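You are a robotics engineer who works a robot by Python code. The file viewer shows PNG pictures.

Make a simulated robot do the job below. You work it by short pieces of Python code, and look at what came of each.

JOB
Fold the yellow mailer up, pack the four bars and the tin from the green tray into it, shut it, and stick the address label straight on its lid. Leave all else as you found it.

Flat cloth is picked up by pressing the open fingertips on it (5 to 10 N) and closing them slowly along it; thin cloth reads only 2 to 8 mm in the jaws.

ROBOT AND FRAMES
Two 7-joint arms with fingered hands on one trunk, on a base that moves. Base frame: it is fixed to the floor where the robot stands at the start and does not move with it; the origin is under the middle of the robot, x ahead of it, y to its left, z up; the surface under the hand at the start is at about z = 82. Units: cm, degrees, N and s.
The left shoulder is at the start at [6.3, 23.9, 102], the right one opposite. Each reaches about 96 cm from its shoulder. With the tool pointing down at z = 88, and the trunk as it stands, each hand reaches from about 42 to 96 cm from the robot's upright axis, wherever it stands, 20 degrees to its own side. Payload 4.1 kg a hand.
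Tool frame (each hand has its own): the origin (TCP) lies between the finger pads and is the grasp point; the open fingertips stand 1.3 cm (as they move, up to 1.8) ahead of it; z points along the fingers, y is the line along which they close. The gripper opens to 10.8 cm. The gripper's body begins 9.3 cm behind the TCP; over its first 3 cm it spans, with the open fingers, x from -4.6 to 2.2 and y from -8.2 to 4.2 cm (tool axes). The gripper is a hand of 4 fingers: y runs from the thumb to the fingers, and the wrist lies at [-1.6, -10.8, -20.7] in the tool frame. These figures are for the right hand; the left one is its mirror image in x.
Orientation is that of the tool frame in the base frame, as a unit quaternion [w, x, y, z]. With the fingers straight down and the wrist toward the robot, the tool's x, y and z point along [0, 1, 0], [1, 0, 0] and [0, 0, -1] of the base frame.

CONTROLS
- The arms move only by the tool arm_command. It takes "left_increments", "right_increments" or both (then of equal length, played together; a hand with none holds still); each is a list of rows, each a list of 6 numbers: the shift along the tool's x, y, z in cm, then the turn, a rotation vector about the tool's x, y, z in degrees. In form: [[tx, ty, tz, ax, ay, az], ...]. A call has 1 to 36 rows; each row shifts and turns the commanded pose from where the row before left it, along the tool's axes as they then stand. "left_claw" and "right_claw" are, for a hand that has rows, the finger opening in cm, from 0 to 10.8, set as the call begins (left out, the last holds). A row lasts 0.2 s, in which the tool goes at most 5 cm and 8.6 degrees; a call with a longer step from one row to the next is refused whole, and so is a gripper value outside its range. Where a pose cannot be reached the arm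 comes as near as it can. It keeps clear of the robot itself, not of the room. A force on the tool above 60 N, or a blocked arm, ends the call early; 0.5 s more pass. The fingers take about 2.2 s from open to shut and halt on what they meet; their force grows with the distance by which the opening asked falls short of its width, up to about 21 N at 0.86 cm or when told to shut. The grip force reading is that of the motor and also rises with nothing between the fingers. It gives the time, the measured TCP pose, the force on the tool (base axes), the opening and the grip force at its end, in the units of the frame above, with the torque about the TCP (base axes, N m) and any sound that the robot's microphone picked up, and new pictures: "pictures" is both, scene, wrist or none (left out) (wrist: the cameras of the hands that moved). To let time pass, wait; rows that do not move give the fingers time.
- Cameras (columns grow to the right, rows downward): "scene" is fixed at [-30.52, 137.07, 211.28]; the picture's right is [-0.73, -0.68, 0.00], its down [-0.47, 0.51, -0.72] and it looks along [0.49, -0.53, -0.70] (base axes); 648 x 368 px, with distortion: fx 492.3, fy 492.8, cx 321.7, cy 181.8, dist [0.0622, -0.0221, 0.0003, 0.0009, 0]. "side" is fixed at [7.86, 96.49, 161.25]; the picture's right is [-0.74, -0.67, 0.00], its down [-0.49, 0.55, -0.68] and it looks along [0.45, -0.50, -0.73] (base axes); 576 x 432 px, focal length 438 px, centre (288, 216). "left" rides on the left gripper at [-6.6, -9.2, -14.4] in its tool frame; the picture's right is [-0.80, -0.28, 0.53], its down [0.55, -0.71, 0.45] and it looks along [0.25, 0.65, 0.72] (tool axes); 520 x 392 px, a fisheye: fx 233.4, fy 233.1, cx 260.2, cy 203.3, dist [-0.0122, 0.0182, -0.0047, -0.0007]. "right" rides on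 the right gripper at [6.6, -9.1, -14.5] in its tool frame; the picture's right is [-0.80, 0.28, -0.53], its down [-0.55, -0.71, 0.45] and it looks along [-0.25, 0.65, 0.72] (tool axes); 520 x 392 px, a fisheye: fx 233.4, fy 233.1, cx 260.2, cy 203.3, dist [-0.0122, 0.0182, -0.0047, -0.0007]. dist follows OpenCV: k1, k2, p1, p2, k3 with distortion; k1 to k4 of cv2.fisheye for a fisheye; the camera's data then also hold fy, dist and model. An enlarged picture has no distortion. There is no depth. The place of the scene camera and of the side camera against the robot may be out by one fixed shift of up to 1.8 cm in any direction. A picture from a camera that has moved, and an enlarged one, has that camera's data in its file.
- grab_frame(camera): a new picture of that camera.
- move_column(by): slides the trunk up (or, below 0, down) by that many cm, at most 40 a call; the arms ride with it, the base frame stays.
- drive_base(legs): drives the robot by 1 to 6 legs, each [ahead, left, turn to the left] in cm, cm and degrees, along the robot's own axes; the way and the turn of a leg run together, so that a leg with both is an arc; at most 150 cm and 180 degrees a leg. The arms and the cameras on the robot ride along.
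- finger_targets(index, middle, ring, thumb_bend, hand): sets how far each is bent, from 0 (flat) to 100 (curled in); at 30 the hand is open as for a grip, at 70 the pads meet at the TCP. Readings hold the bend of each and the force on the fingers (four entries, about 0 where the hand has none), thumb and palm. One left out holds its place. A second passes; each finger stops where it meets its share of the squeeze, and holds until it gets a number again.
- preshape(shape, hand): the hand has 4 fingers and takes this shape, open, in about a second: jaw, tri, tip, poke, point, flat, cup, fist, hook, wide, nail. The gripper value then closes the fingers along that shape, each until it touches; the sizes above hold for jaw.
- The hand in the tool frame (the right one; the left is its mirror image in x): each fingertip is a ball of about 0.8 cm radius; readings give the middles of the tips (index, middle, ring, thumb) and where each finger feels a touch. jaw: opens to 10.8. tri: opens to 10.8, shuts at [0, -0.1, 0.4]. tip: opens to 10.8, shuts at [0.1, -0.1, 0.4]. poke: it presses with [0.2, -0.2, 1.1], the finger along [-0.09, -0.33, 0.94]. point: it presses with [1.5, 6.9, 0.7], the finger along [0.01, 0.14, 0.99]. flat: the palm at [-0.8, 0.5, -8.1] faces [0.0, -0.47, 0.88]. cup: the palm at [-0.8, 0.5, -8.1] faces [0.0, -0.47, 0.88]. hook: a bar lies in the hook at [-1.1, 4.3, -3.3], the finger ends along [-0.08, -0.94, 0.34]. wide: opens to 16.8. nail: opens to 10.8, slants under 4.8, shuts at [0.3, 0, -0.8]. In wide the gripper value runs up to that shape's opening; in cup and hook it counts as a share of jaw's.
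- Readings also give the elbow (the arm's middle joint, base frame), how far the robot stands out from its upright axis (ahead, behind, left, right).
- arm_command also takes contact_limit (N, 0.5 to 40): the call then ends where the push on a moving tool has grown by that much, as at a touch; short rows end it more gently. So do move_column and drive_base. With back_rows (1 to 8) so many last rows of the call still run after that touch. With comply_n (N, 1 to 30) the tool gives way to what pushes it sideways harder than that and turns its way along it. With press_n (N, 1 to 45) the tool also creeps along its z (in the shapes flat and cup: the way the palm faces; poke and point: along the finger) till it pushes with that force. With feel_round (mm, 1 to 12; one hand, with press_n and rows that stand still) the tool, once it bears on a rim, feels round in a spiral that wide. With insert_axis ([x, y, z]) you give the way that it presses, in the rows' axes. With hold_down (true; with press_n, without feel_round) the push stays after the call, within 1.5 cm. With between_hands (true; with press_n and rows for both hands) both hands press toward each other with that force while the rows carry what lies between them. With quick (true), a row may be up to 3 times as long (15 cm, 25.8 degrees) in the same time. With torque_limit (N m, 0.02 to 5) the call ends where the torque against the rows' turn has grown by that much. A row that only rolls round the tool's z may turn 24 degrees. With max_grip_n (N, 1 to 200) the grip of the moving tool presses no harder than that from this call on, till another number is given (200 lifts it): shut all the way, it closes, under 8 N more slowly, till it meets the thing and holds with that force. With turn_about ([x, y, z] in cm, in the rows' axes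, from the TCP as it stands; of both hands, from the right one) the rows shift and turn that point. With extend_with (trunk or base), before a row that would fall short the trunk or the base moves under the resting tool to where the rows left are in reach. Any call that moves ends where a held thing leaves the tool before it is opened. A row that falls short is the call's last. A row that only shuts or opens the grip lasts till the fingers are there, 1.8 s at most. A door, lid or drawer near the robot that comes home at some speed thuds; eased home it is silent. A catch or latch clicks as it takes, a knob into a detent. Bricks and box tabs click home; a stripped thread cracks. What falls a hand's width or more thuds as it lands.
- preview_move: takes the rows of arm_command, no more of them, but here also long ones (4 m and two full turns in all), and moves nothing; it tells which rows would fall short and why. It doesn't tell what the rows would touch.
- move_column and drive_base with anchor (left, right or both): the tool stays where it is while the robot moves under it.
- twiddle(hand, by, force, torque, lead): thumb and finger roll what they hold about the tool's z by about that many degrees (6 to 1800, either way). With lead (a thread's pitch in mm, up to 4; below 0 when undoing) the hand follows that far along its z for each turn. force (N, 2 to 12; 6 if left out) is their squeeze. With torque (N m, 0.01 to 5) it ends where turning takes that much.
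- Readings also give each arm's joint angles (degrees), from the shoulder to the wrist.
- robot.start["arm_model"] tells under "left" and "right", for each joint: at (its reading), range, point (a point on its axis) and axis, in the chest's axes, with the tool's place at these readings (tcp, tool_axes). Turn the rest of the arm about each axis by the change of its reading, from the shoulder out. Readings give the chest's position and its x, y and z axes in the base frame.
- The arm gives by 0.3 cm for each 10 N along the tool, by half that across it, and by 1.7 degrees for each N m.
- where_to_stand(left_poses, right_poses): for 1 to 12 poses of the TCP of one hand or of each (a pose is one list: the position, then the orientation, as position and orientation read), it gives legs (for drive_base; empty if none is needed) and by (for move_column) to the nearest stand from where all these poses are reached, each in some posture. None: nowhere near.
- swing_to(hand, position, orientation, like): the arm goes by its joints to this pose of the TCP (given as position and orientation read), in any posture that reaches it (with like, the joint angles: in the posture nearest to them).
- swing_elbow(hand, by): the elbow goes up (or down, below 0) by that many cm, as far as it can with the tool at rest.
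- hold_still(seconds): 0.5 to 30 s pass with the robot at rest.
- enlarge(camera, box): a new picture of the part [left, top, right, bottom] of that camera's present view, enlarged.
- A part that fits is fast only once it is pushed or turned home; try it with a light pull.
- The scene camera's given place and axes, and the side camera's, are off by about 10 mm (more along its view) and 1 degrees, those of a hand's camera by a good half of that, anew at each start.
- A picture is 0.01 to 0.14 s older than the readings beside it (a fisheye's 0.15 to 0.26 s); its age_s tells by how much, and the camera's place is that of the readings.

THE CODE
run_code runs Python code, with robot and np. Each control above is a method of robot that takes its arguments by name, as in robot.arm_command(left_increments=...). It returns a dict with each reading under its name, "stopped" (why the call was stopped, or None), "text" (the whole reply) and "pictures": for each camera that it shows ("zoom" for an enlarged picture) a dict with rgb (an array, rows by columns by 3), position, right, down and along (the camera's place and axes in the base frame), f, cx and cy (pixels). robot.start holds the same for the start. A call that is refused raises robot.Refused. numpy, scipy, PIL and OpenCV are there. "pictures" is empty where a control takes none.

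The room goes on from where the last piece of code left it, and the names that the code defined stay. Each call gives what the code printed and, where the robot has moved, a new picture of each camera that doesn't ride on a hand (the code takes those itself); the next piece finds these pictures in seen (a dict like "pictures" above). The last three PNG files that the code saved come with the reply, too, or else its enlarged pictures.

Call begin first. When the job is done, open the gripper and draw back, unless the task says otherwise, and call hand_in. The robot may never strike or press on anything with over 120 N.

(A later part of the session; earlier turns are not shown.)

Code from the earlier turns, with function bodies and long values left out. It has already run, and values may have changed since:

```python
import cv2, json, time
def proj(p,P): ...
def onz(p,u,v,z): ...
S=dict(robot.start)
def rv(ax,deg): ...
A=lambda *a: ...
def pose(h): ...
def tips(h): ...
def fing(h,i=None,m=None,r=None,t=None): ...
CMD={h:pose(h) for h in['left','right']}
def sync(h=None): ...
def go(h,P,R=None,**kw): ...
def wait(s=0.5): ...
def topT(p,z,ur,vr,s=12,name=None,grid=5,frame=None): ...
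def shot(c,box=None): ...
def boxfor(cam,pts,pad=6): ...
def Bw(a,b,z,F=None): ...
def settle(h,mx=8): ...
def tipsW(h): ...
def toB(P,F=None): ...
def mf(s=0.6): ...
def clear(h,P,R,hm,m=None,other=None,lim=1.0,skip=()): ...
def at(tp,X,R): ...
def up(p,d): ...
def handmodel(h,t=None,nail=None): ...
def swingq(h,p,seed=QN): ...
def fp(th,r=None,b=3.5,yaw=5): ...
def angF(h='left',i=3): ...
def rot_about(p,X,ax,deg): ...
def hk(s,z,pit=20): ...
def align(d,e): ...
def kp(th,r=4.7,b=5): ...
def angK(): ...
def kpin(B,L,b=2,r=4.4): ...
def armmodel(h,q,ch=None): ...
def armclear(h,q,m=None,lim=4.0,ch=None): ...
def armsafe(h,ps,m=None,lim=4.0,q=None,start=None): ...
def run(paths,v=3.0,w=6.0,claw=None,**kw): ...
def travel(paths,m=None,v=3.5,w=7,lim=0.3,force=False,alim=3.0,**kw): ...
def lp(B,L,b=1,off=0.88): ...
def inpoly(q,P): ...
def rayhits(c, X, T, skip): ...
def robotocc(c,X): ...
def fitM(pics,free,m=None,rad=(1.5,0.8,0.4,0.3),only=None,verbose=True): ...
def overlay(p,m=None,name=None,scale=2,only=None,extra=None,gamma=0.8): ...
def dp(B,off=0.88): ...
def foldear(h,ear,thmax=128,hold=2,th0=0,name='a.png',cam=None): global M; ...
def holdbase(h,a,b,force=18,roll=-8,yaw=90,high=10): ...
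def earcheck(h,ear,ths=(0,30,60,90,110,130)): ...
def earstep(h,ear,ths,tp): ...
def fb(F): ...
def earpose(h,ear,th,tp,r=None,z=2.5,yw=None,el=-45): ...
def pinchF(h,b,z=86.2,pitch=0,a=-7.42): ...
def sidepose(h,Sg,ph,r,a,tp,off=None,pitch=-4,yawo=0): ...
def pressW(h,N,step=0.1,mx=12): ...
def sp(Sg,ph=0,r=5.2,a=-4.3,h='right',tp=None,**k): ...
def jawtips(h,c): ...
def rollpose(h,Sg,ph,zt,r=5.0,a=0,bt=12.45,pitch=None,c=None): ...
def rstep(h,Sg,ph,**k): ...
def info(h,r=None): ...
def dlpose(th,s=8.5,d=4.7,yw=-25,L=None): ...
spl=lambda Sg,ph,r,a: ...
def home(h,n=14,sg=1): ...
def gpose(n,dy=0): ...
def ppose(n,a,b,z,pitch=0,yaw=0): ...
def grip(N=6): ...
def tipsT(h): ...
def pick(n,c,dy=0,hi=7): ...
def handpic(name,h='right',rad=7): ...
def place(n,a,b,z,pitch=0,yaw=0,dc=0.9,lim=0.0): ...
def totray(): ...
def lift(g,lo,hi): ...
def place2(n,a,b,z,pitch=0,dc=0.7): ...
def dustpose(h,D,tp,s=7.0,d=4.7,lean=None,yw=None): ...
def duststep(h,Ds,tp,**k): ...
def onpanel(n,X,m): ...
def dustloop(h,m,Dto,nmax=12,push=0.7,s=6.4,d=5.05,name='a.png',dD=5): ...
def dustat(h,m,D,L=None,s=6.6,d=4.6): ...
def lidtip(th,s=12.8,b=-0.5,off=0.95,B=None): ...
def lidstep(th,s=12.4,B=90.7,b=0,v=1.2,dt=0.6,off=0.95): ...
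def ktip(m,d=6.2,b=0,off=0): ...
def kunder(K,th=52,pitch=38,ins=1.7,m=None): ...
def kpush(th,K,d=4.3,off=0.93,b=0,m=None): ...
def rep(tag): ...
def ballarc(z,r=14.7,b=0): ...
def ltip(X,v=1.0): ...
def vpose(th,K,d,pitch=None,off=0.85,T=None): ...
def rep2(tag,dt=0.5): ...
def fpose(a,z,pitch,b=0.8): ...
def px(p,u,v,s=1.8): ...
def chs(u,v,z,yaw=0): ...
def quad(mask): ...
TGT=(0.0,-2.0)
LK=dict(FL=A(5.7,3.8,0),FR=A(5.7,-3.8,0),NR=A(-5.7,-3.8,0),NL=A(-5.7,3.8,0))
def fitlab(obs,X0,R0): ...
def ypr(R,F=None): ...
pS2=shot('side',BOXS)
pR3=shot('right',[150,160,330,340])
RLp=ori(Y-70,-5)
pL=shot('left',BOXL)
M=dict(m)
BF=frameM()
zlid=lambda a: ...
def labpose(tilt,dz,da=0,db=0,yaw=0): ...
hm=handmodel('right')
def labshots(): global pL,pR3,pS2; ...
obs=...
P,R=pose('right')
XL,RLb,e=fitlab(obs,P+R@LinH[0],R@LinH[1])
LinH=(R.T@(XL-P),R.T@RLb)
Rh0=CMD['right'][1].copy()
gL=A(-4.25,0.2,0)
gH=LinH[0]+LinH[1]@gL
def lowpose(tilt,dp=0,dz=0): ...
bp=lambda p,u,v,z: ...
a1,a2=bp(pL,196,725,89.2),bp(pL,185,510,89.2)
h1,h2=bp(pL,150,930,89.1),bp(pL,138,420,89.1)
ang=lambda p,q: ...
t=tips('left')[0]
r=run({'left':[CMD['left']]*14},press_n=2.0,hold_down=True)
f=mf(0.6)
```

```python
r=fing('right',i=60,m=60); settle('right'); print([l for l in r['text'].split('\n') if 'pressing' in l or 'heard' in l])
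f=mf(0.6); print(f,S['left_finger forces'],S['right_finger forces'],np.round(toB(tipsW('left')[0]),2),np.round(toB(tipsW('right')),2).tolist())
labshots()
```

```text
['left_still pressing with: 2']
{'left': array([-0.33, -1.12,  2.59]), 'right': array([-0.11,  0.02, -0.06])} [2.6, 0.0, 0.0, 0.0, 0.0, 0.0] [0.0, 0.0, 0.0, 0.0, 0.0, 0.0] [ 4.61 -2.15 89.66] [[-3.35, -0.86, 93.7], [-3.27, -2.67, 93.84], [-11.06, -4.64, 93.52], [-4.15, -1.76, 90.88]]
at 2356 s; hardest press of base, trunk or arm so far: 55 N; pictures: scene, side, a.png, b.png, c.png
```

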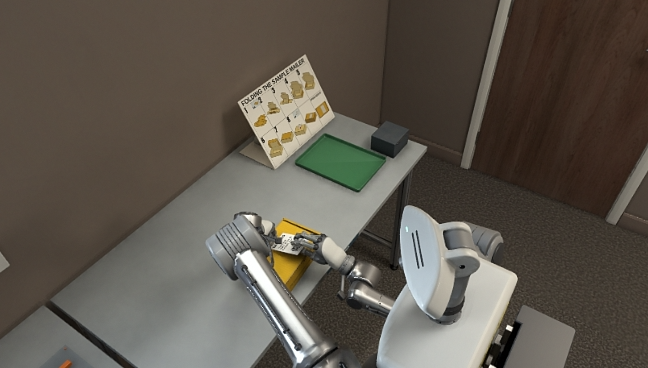

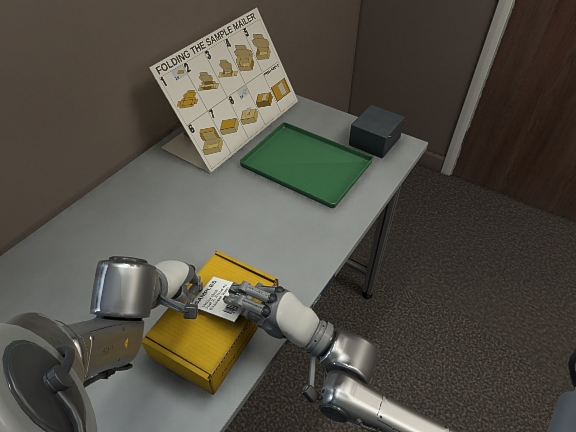

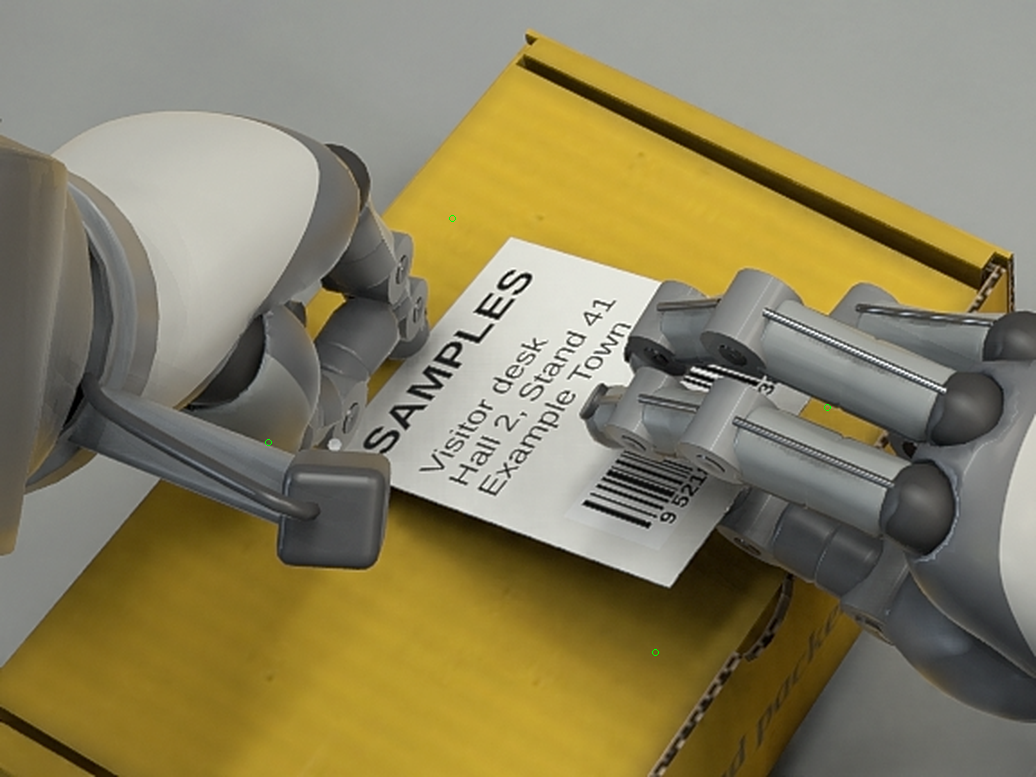

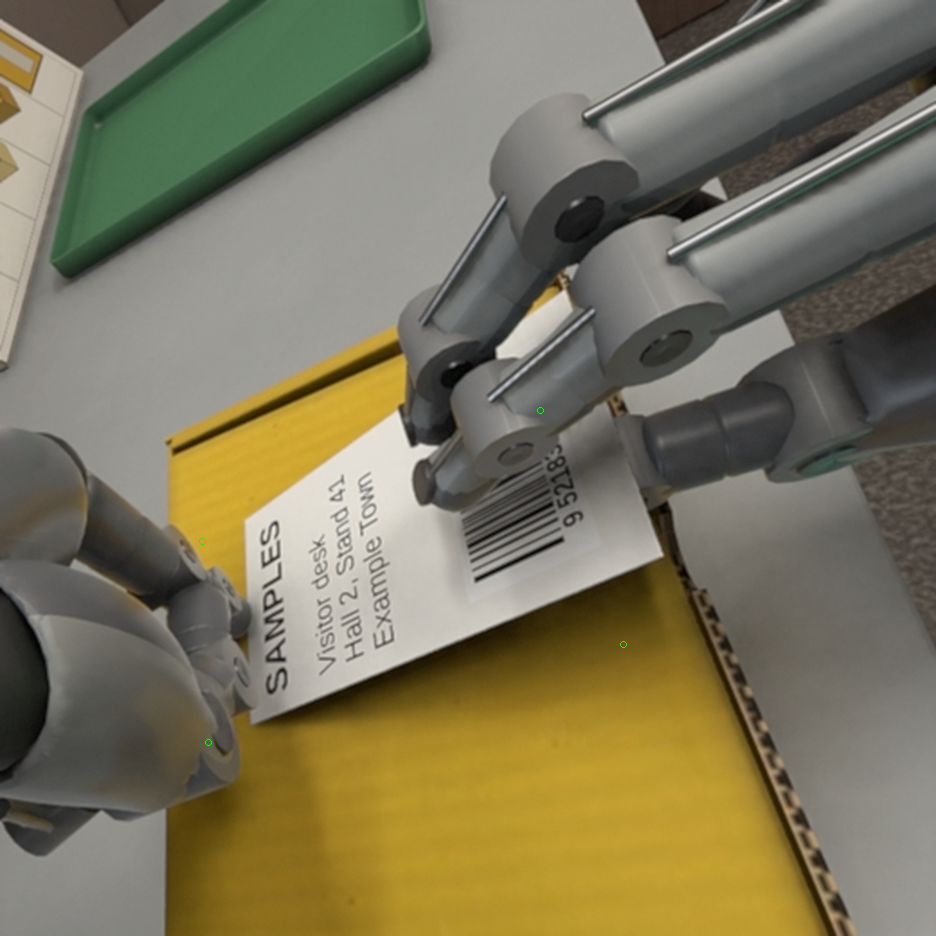

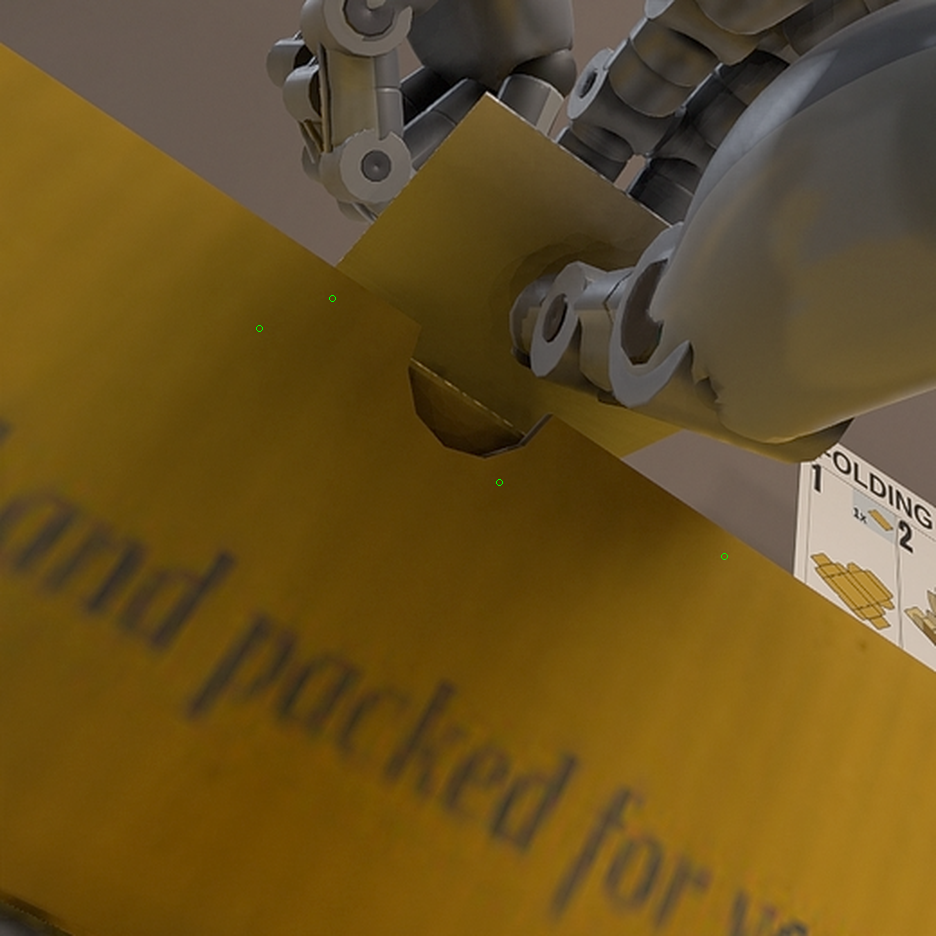

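```python
sync('left')
run({'left':[up(CMD['left'],1.5)]},v=0.8)
travel({'left':[at(tips('left')[0],Bw(7.5,3,94),RLp)]},M,v=2)
def labcorners(p,pred,win=45):
    im=np.asarray(p['rgb']).astype('uint8'); hsv=cv2.cvtColor(im,cv2.COLOR_RGB2HSV).astype(int)
    return hsv
def farcorn(p,guess):
    # corners of the white label on the yellow lid, nearest to the guessed points
    im=np.asarray(p['rgb']).astype(float); w=((im[...,2]>120)&(im.min(2)>0.72*im.max(2))&(im.max(2)>150)).astype('uint8')
    w=cv2.morphologyEx(w,cv2.MORPH_OPEN,np.ones((2,2),'uint8'))
    c=proj(p,np.mean(guess,0)); out=[]
    for g in guess:
        uv=proj(p,g); yy,xx=np.nonzero(w); d=np.hypot(xx-uv[0],yy-uv[1]); k=d<0.45*np.linalg.norm(uv-c)
        if k.sum()==0: out.append(None); continue
        n=(uv-c)/np.linalg.norm(uv-c); s=(xx[k]-c[0])*n[0]+(yy[k]-c[1])*n[1]; j=np.argsort(s)[-2:]
        out.append((xx[k][j].mean(),yy[k][j].mean()))
    return out
def faredge(a0,show=None):
    pts=[Bw(i*8,-2+j*6,89+k*5) for i in(-1,1) for j in(-1,1) for k in(0,1)]; res=[]
    for cam in('side','left'):
        p=shot(cam,boxfor(cam,pts,1)); g=[Bw(a0,1.8,89.2),Bw(a0,-5.8,89.2),Bw(a0-11,-5.8,91.5),Bw(a0-11,1.8,91.5)]
        c=farcorn(p,g)[:2]; X=[onz(p,*u,89.2) for u in c]; x=toB(np.array(X))
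        print(cam,np.round(x[:,:2],2).tolist(),'ang',round(ang(x[0],x[1]),1))
        if show: overlay(p,M,show+cam+'.png',1.8,only=[],extra=X)
faredge(4.2)
go('right',CMD['right'][0]+Bw(-0.6,0,0)-Bw(0,0,0),v=0.3); wait(0.5); print(np.round(toB(tipsW('right')[3]),2))
faredge(4.0,'a')
```

```text
side [[4.25, 1.52], [3.98, -5.96]] ang -2.1
left [[4.29, 1.44], [4.08, -5.82]] ang -1.6
[-4.77 -1.7  90.88]
side [[4.11, 1.49], [3.87, -5.96]] ang -1.8
left [[4.18, 1.48], [3.96, -5.83]] ang -1.8
at 2360 s; hardest press of base, trunk or arm so far: 55 N; pictures: scene, side, aside.png, aleft.png
```

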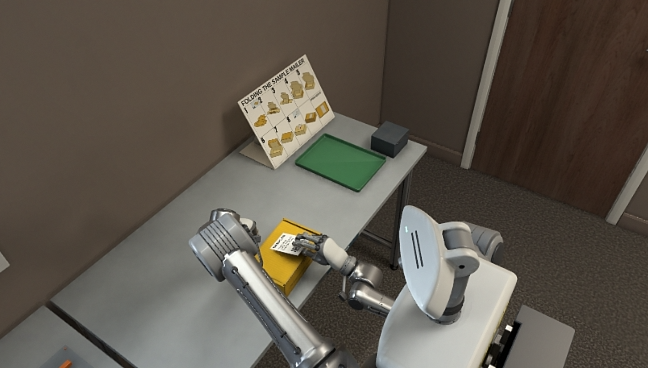

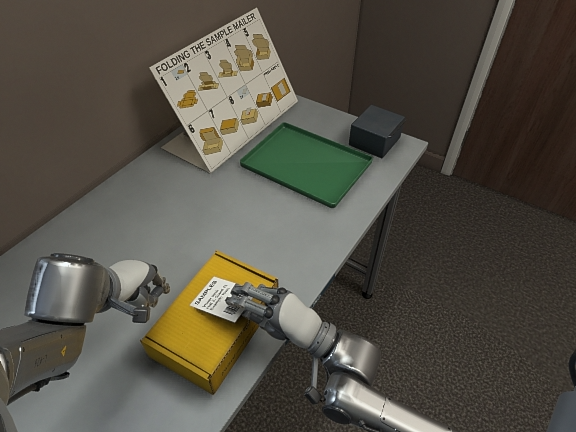

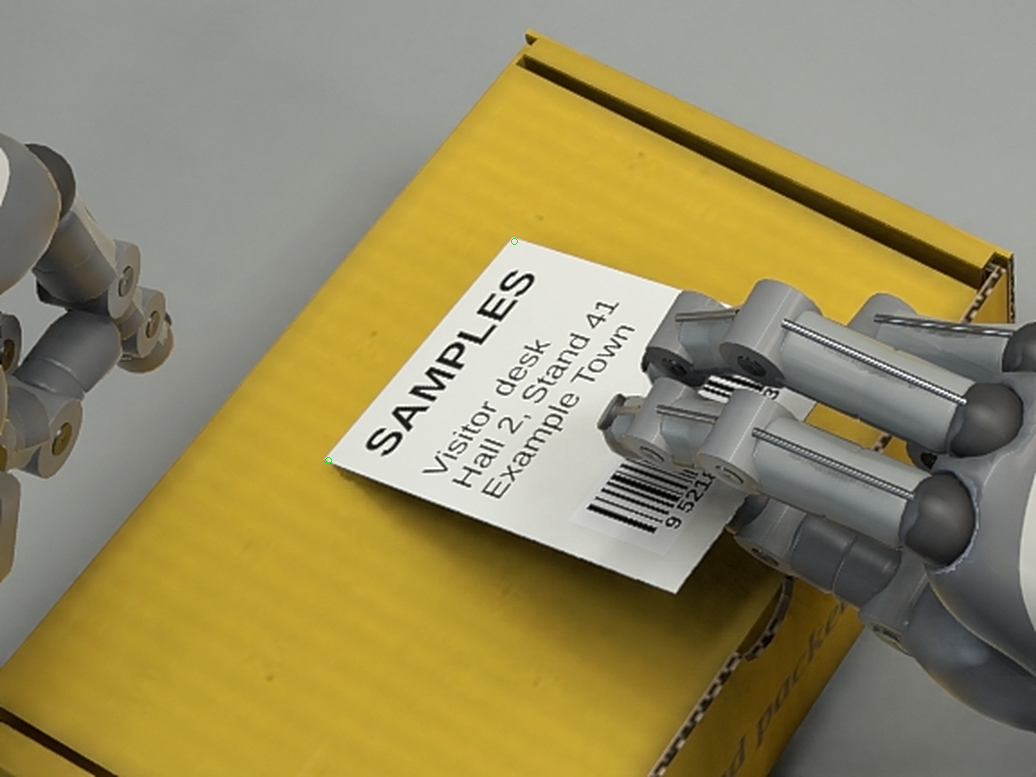

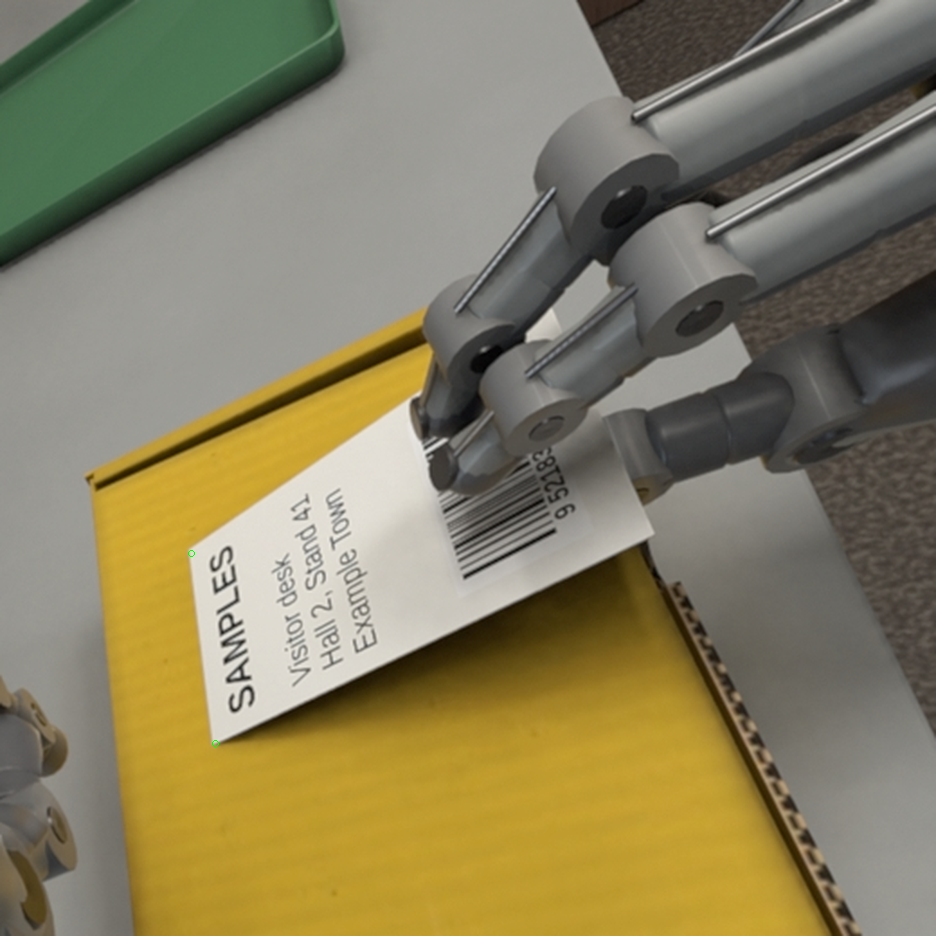

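```python
def mv(da,db=0,dz=0,a0=4.0,show=None):
    go('right',CMD['right'][0]+Bw(da,db,dz)-Bw(0,0,0),v=0.25); f=mf(0.5)['right']; print('thumb',np.round(toB(tipsW('right')[3]),2),f,S['right_finger forces'][4]); faredge(a0,show)
mv(-0.8,a0=3.9)
mv(0.6,a0=4.4)
mv(0.6,a0=5.0,show='a')
```

```text
thumb [-5.53 -1.67 90.89] [ 0.15 -0.04 -0.08] 0.0
side [[3.93, 1.51], [3.72, -5.99]] ang -1.6
left [[3.99, 1.46], [3.8, -5.83]] ang -1.5
thumb [-4.89 -1.77 90.98] [ 0.33  0.21 -0.45] 0.1
side [[4.35, 1.46], [4.13, -6.01]] ang -1.7
left [[4.44, 1.43], [4.18, -5.94]] ang -2.0
thumb [-4.44 -1.66 91.13] [-0.54  0.04 -0.24] 0.1
side [[4.78, 1.41], [4.54, -6.1]] ang -1.8
left [[4.83, 1.42], [4.63, -5.93]] ang -1.6
at 2365 s; hardest press of base, trunk or arm so far: 55 N; pictures: scene, side, aside.png, aleft.png
```

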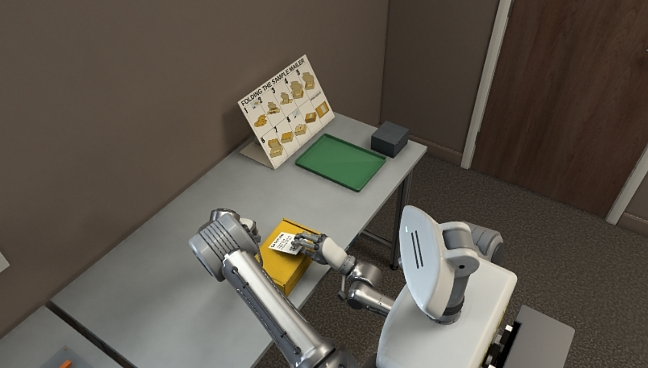

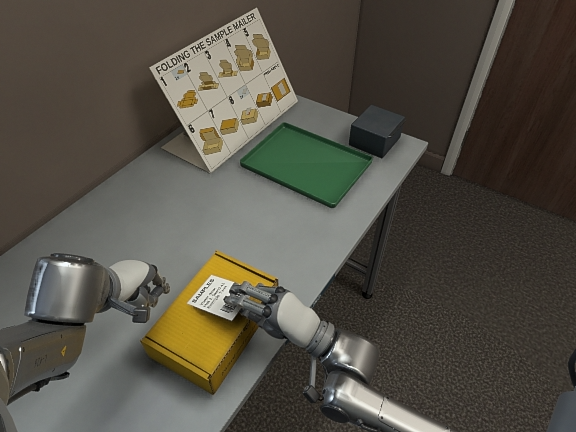

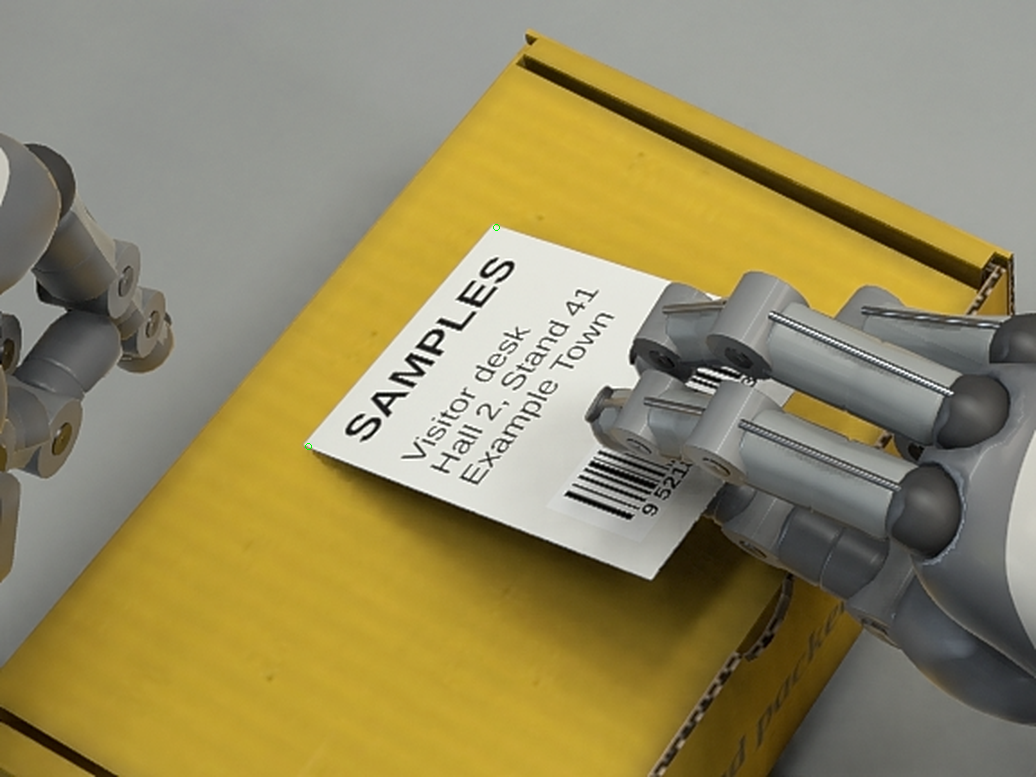

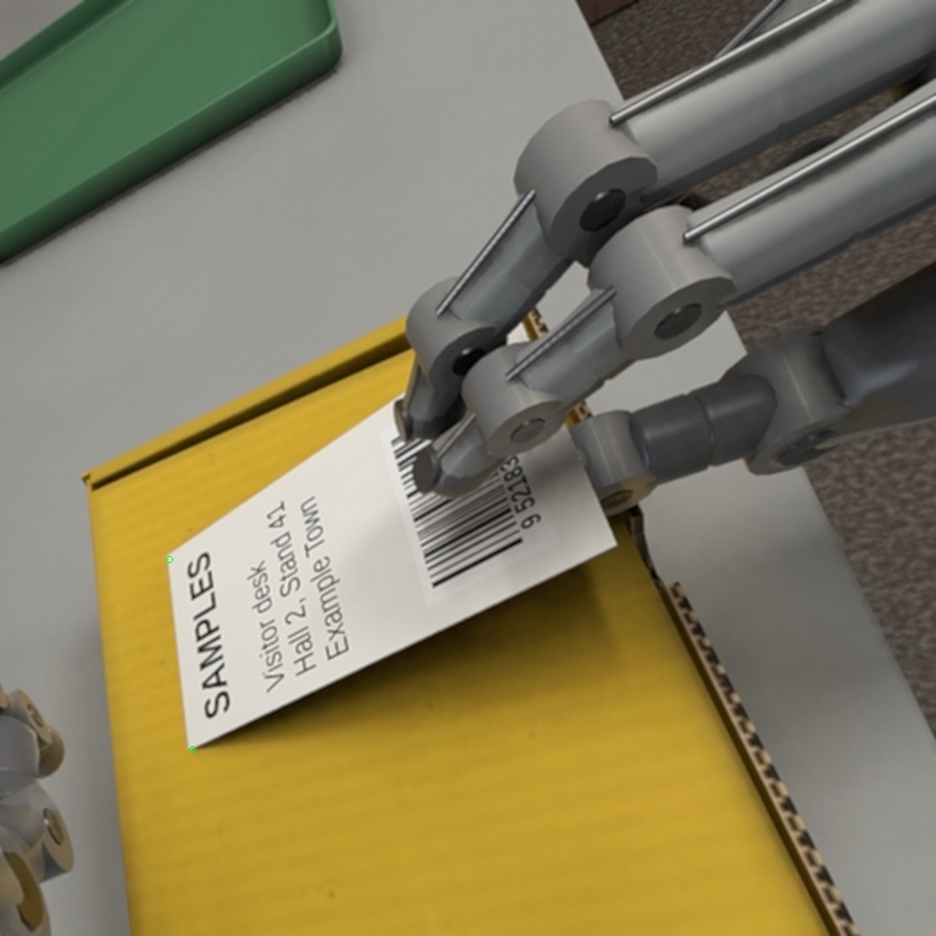

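```python
mv(0.7,-0.2,-0.15,a0=5.2)
mv(0.7,-0.1,0,a0=5.7,show='a')
p=shot('left',boxfor('left',[Bw(i*8,j*11,89) for i in(-1,1) for j in(-1,1)],1)); topT(p,89.2,(-9,9),(-13,13),32,'c.png',2,frame=(BF[0],BF[1]));
```

```text
thumb [-3.74 -1.85 90.92] [ 0.06  0.1  -0.19] 0.1
side [[5.14, 1.37], [4.95, -6.13]] ang -1.4
left [[5.17, 1.37], [8.16, -7.65]] ang 18.3
thumb [-3.06 -2.06 90.68] [-0.24 -0.42 -0.32] 0.1
side [[5.56, 1.32], [5.4, -6.2]] ang -1.2
left [[5.62, 1.25], [5.47, -6.04]] ang -1.1
at 2367 s; hardest press of base, trunk or arm so far: 55 N; pictures: scene, side, aside.png, aleft.png, c.png
```

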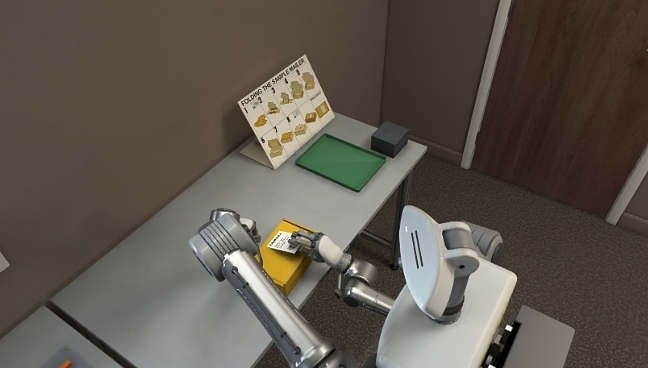

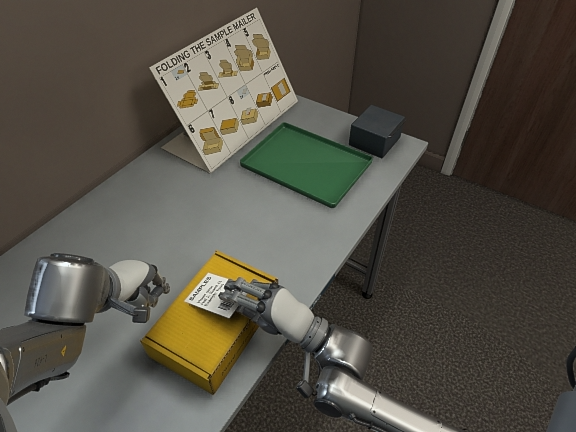

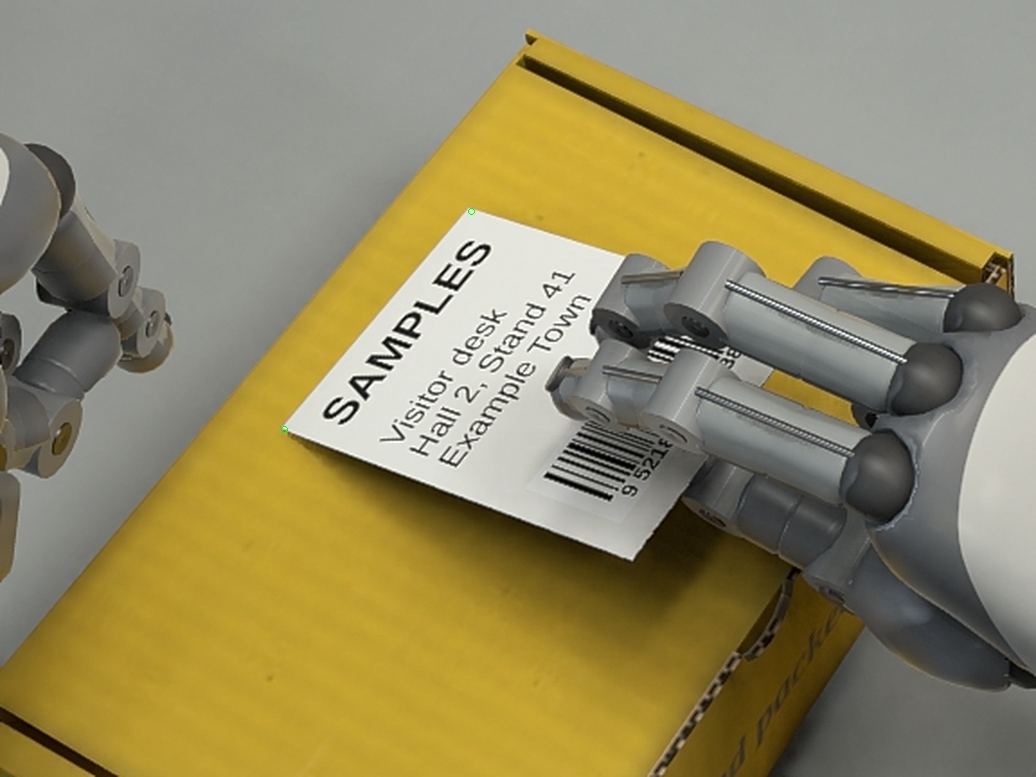

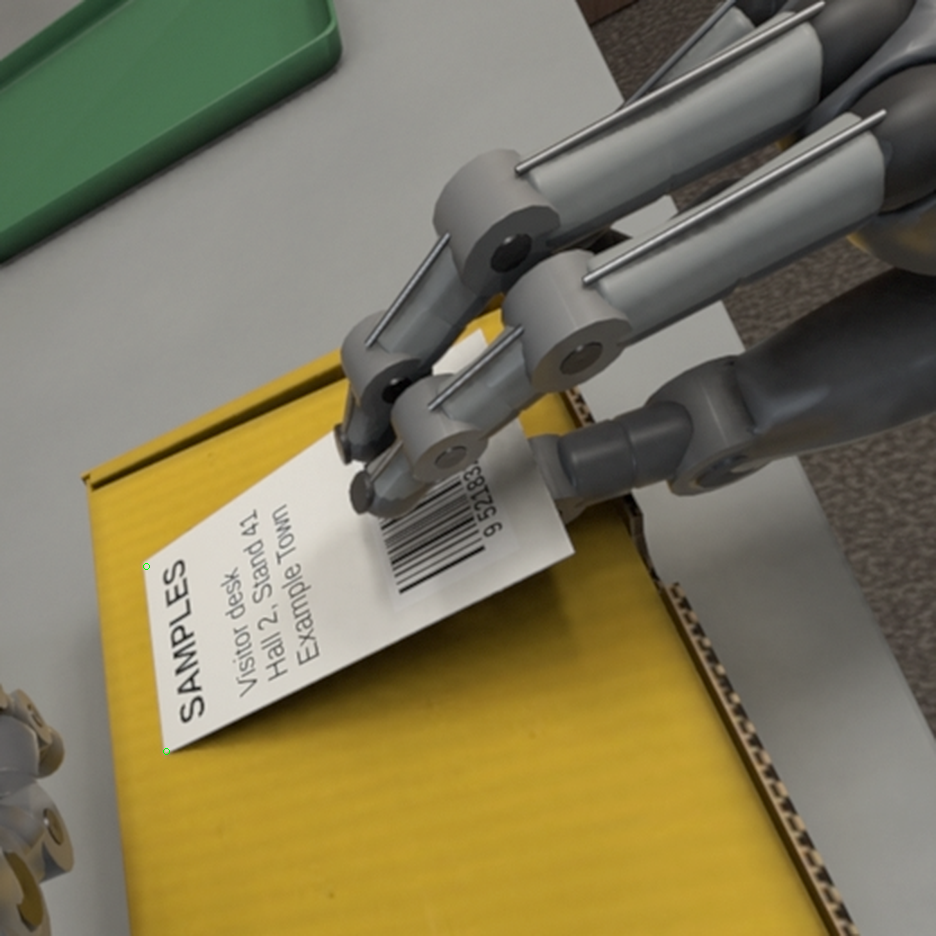

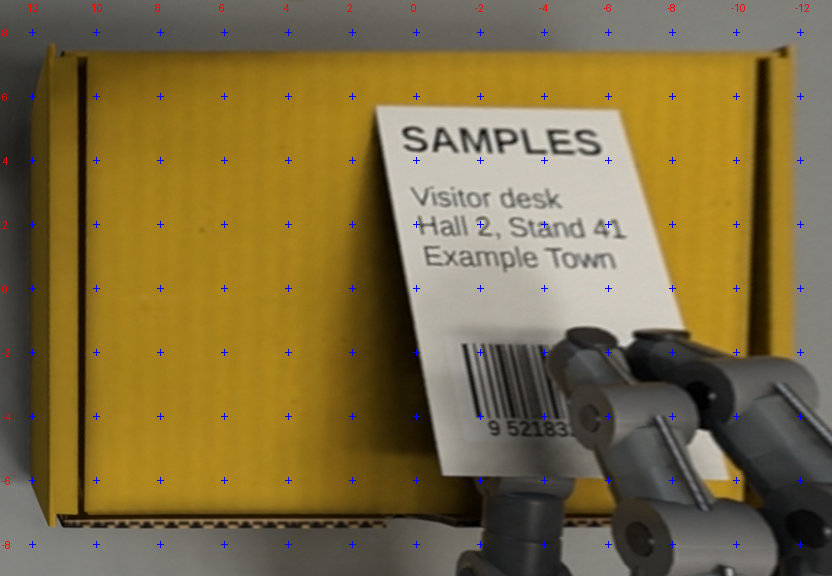

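```python
mv(0.6,-0.1,0.1,a0=5.9)
mv(-0.8,0,0,a0=5.8)
mv(-0.7,0,0,a0=5.7,show='a')
```

```text
thumb [-2.27 -2.14 91.03] [-0.13  0.07  0.06] 0.1
side [[5.99, 1.27], [5.75, -6.2]] ang -1.9
left [[6.03, 1.27], [5.8, -6.13]] ang -1.8
thumb [-3.11 -2.26 90.86] [-0.46  0.3  -0.19] 0.1
side [[5.63, 1.3], [5.48, -6.22]] ang -1.2
left [[5.66, 1.27], [5.52, -6.08]] ang -1.1
thumb [-3.82 -2.1  91.01] [0.1  0.37 0.  ] 0.0
side [[5.6, 1.28], [5.48, -6.22]] ang -0.9
left [[5.6, 1.23], [5.52, -6.08]] ang -0.6
at 2372 s; hardest press of base, trunk or arm so far: 55 N; pictures: scene, side, aside.png, aleft.png
```

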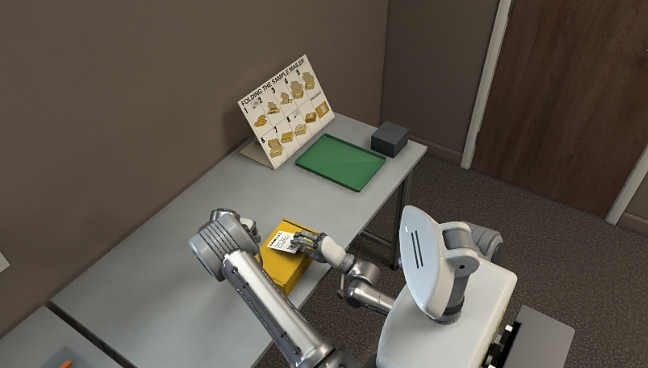

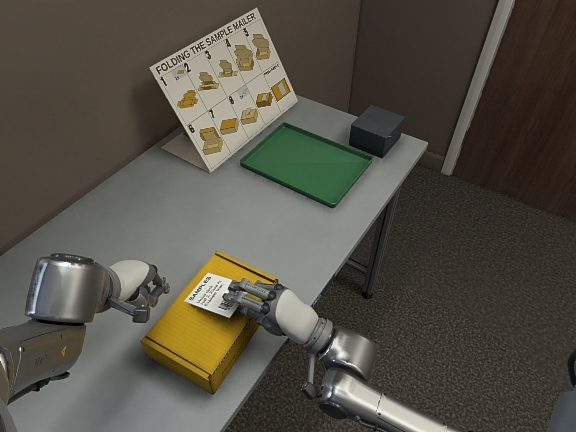

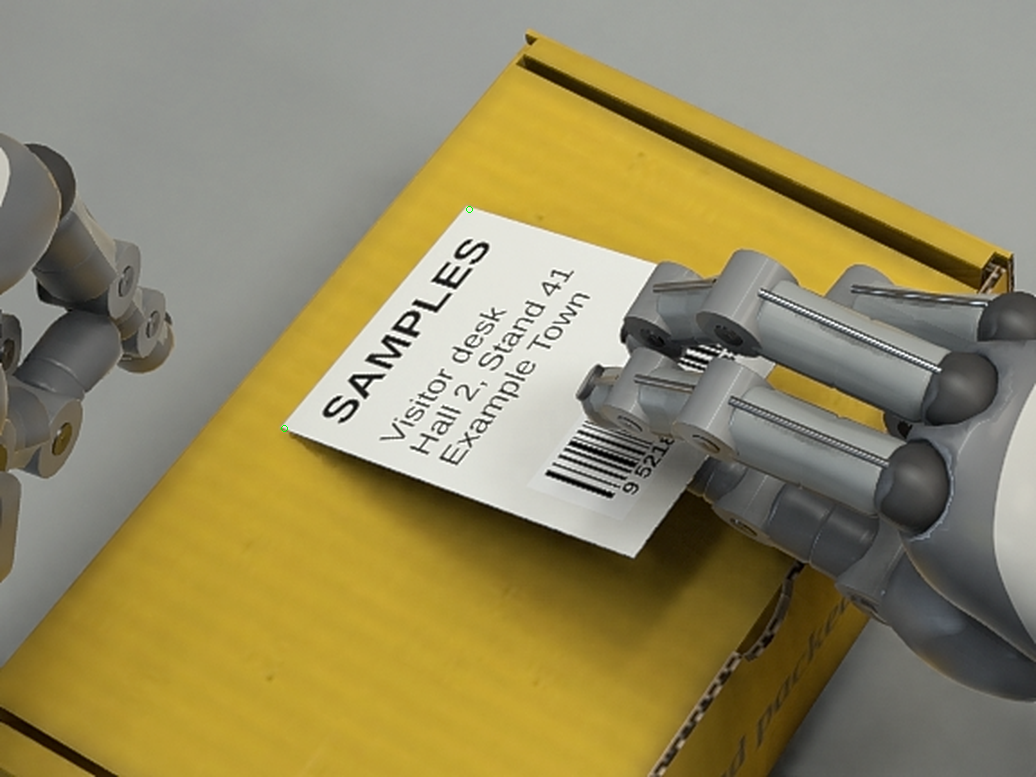

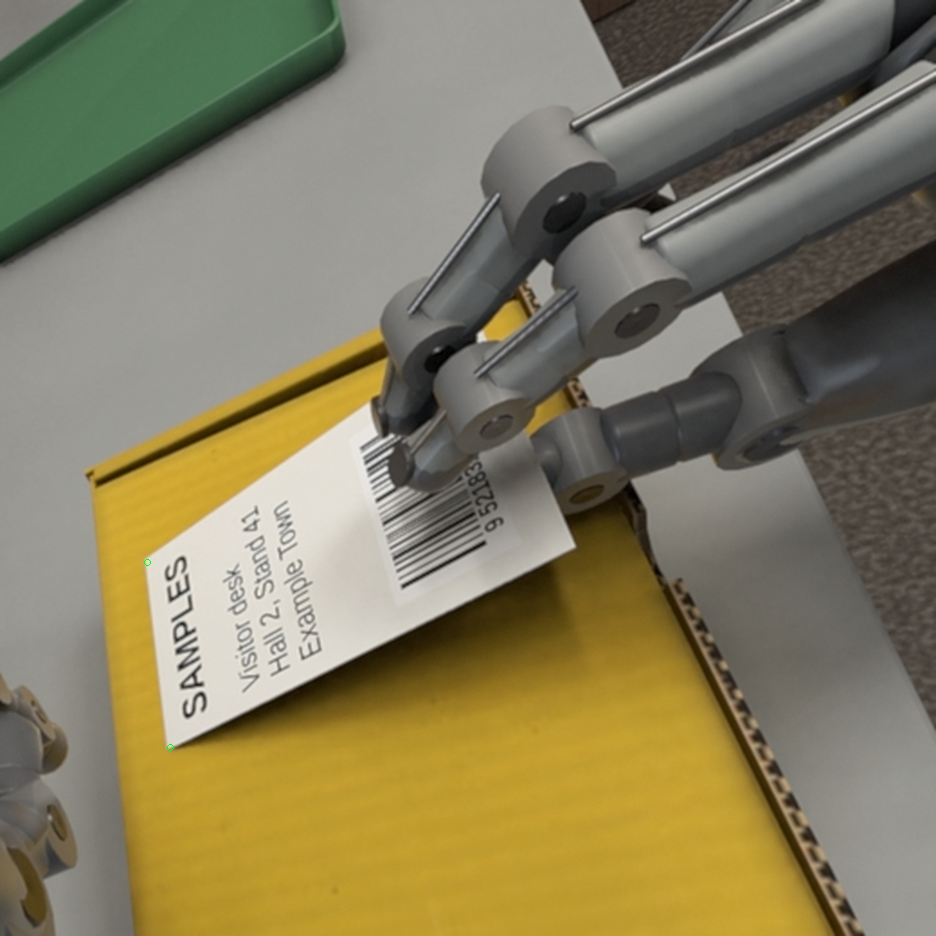

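```python
mv(-0.65,0,-0.15,a0=5.5)
mv(-0.55,0,-0.2,a0=5.5,show='a')
print(clear('right',*pose('right'),handmodel('right'),M,None,1.2))
```

```text
thumb [-4.54 -2.07 90.77] [-0.21 -0.21  0.26] 0.0
side [[5.42, 1.3], [5.32, -6.24]] ang -0.7
left [[5.45, 1.28], [5.4, -6.09]] ang -0.3
thumb [-5.   -2.04 90.63] [-0.04 -0.29 -0.01] 0.0
side [[5.31, 1.3], [5.21, -6.18]] ang -0.7
left [[5.3, 1.3], [5.24, -6.08]] ang -0.5
{'F:thb': 0.6, 'F:thbtip': 0.7, 'L:thb': 0.9, 'L:thbtip': 0.9, 'K:thb': 0.9, 'K:thbtip': 0.9}
at 2375 s; hardest press of base, trunk or arm so far: 55 N; pictures: scene, side, aside.png, aleft.png
```

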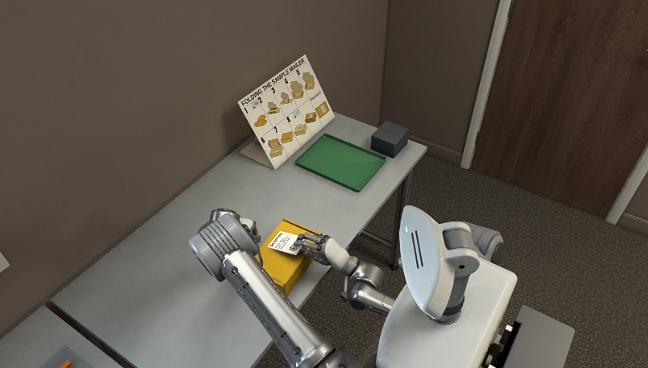

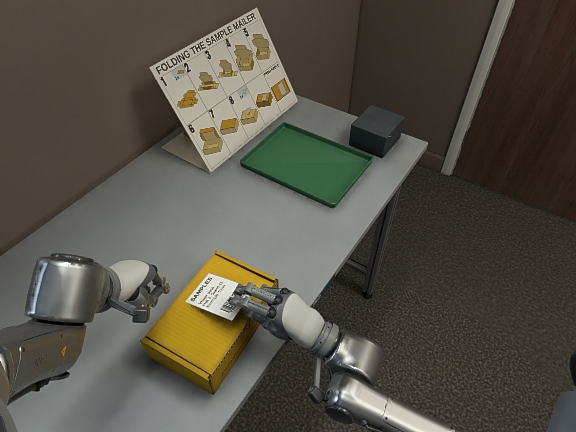

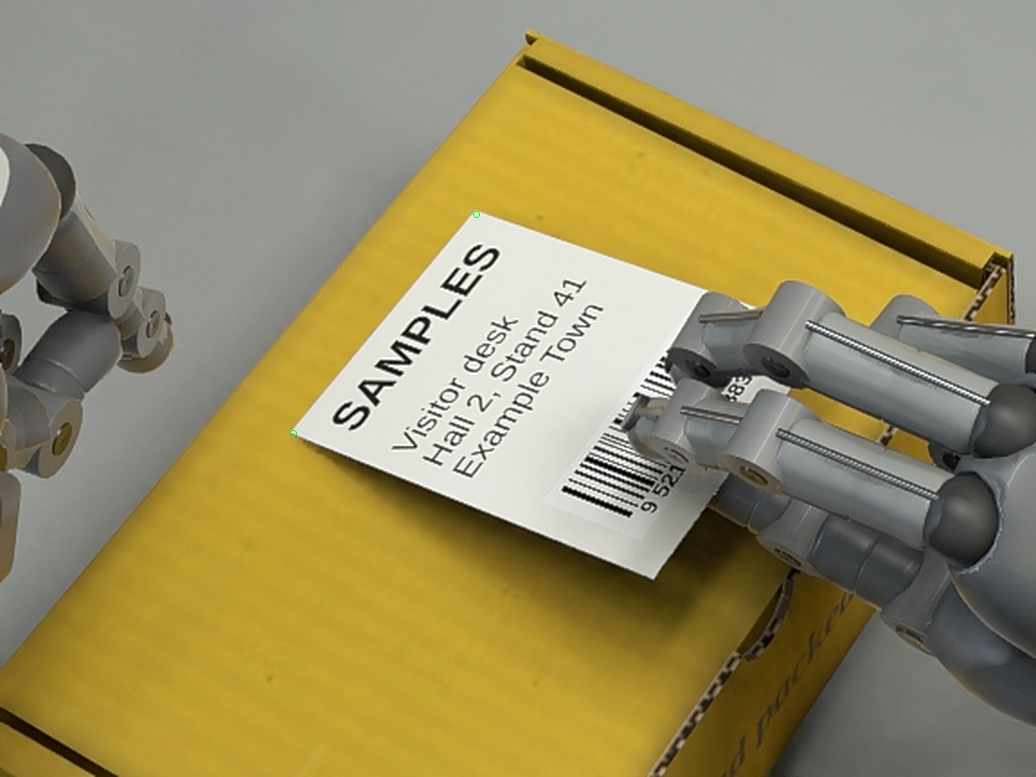

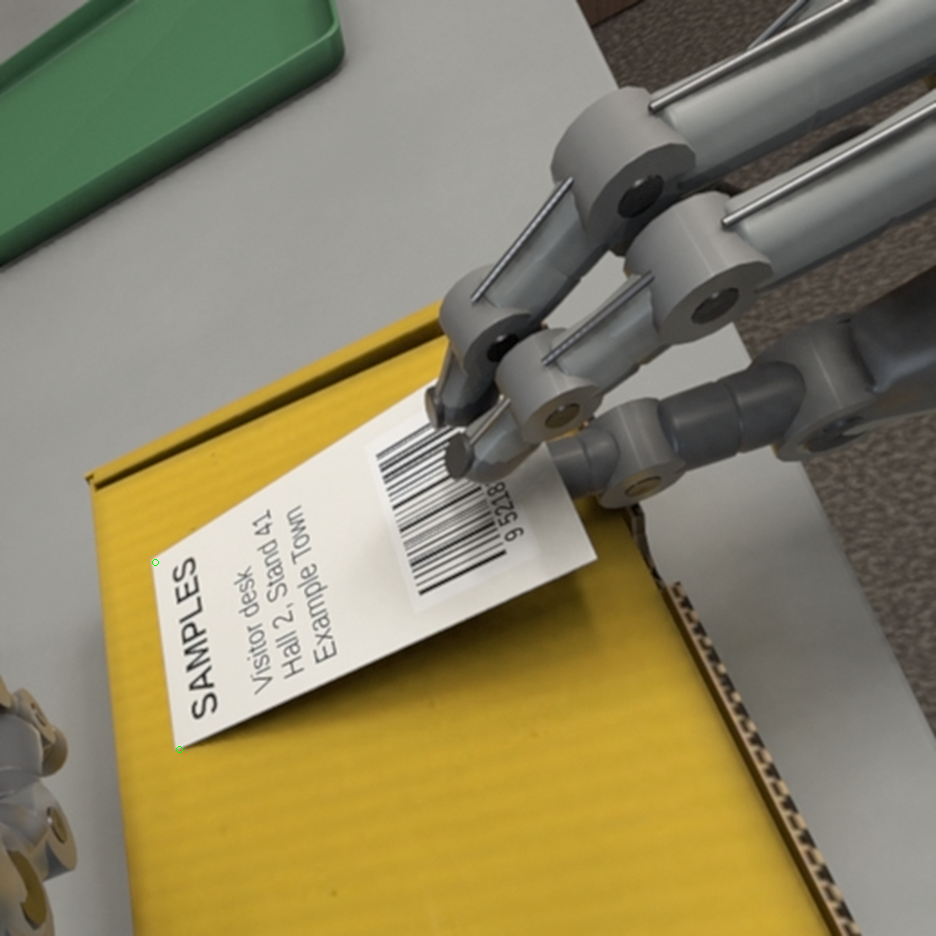

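```python
mv(0.85,-0.05,0.0,a0=5.8)
mv(-0.9,0,0,a0=5.7)
mv(-0.5,0,0,a0=5.6,show='a')
```

```text
thumb [-4.32 -2.17 90.6 ] [ 0.36 -0.13  0.18] 0.0
side [[5.67, 1.26], [5.56, -6.21]] ang -0.9
left [[5.68, 1.26], [5.61, -6.11]] ang -0.6
thumb [-5.08 -2.19 90.54] [-0.05 -0.38 -0.16] 0.0
side [[5.56, 1.26], [5.44, -6.24]] ang -0.9
left [[5.59, 1.23], [5.51, -6.06]] ang -0.6
thumb [-5.68 -2.2  90.46] [ 0.33  0.04 -0.39] 0.0
side [[5.56, 1.26], [5.44, -6.24]] ang -0.9
left [[5.6, 1.23], [5.52, -6.08]] ang -0.6
at 2380 s; hardest press of base, trunk or arm so far: 55 N; pictures: scene, side, aside.png, aleft.png
```

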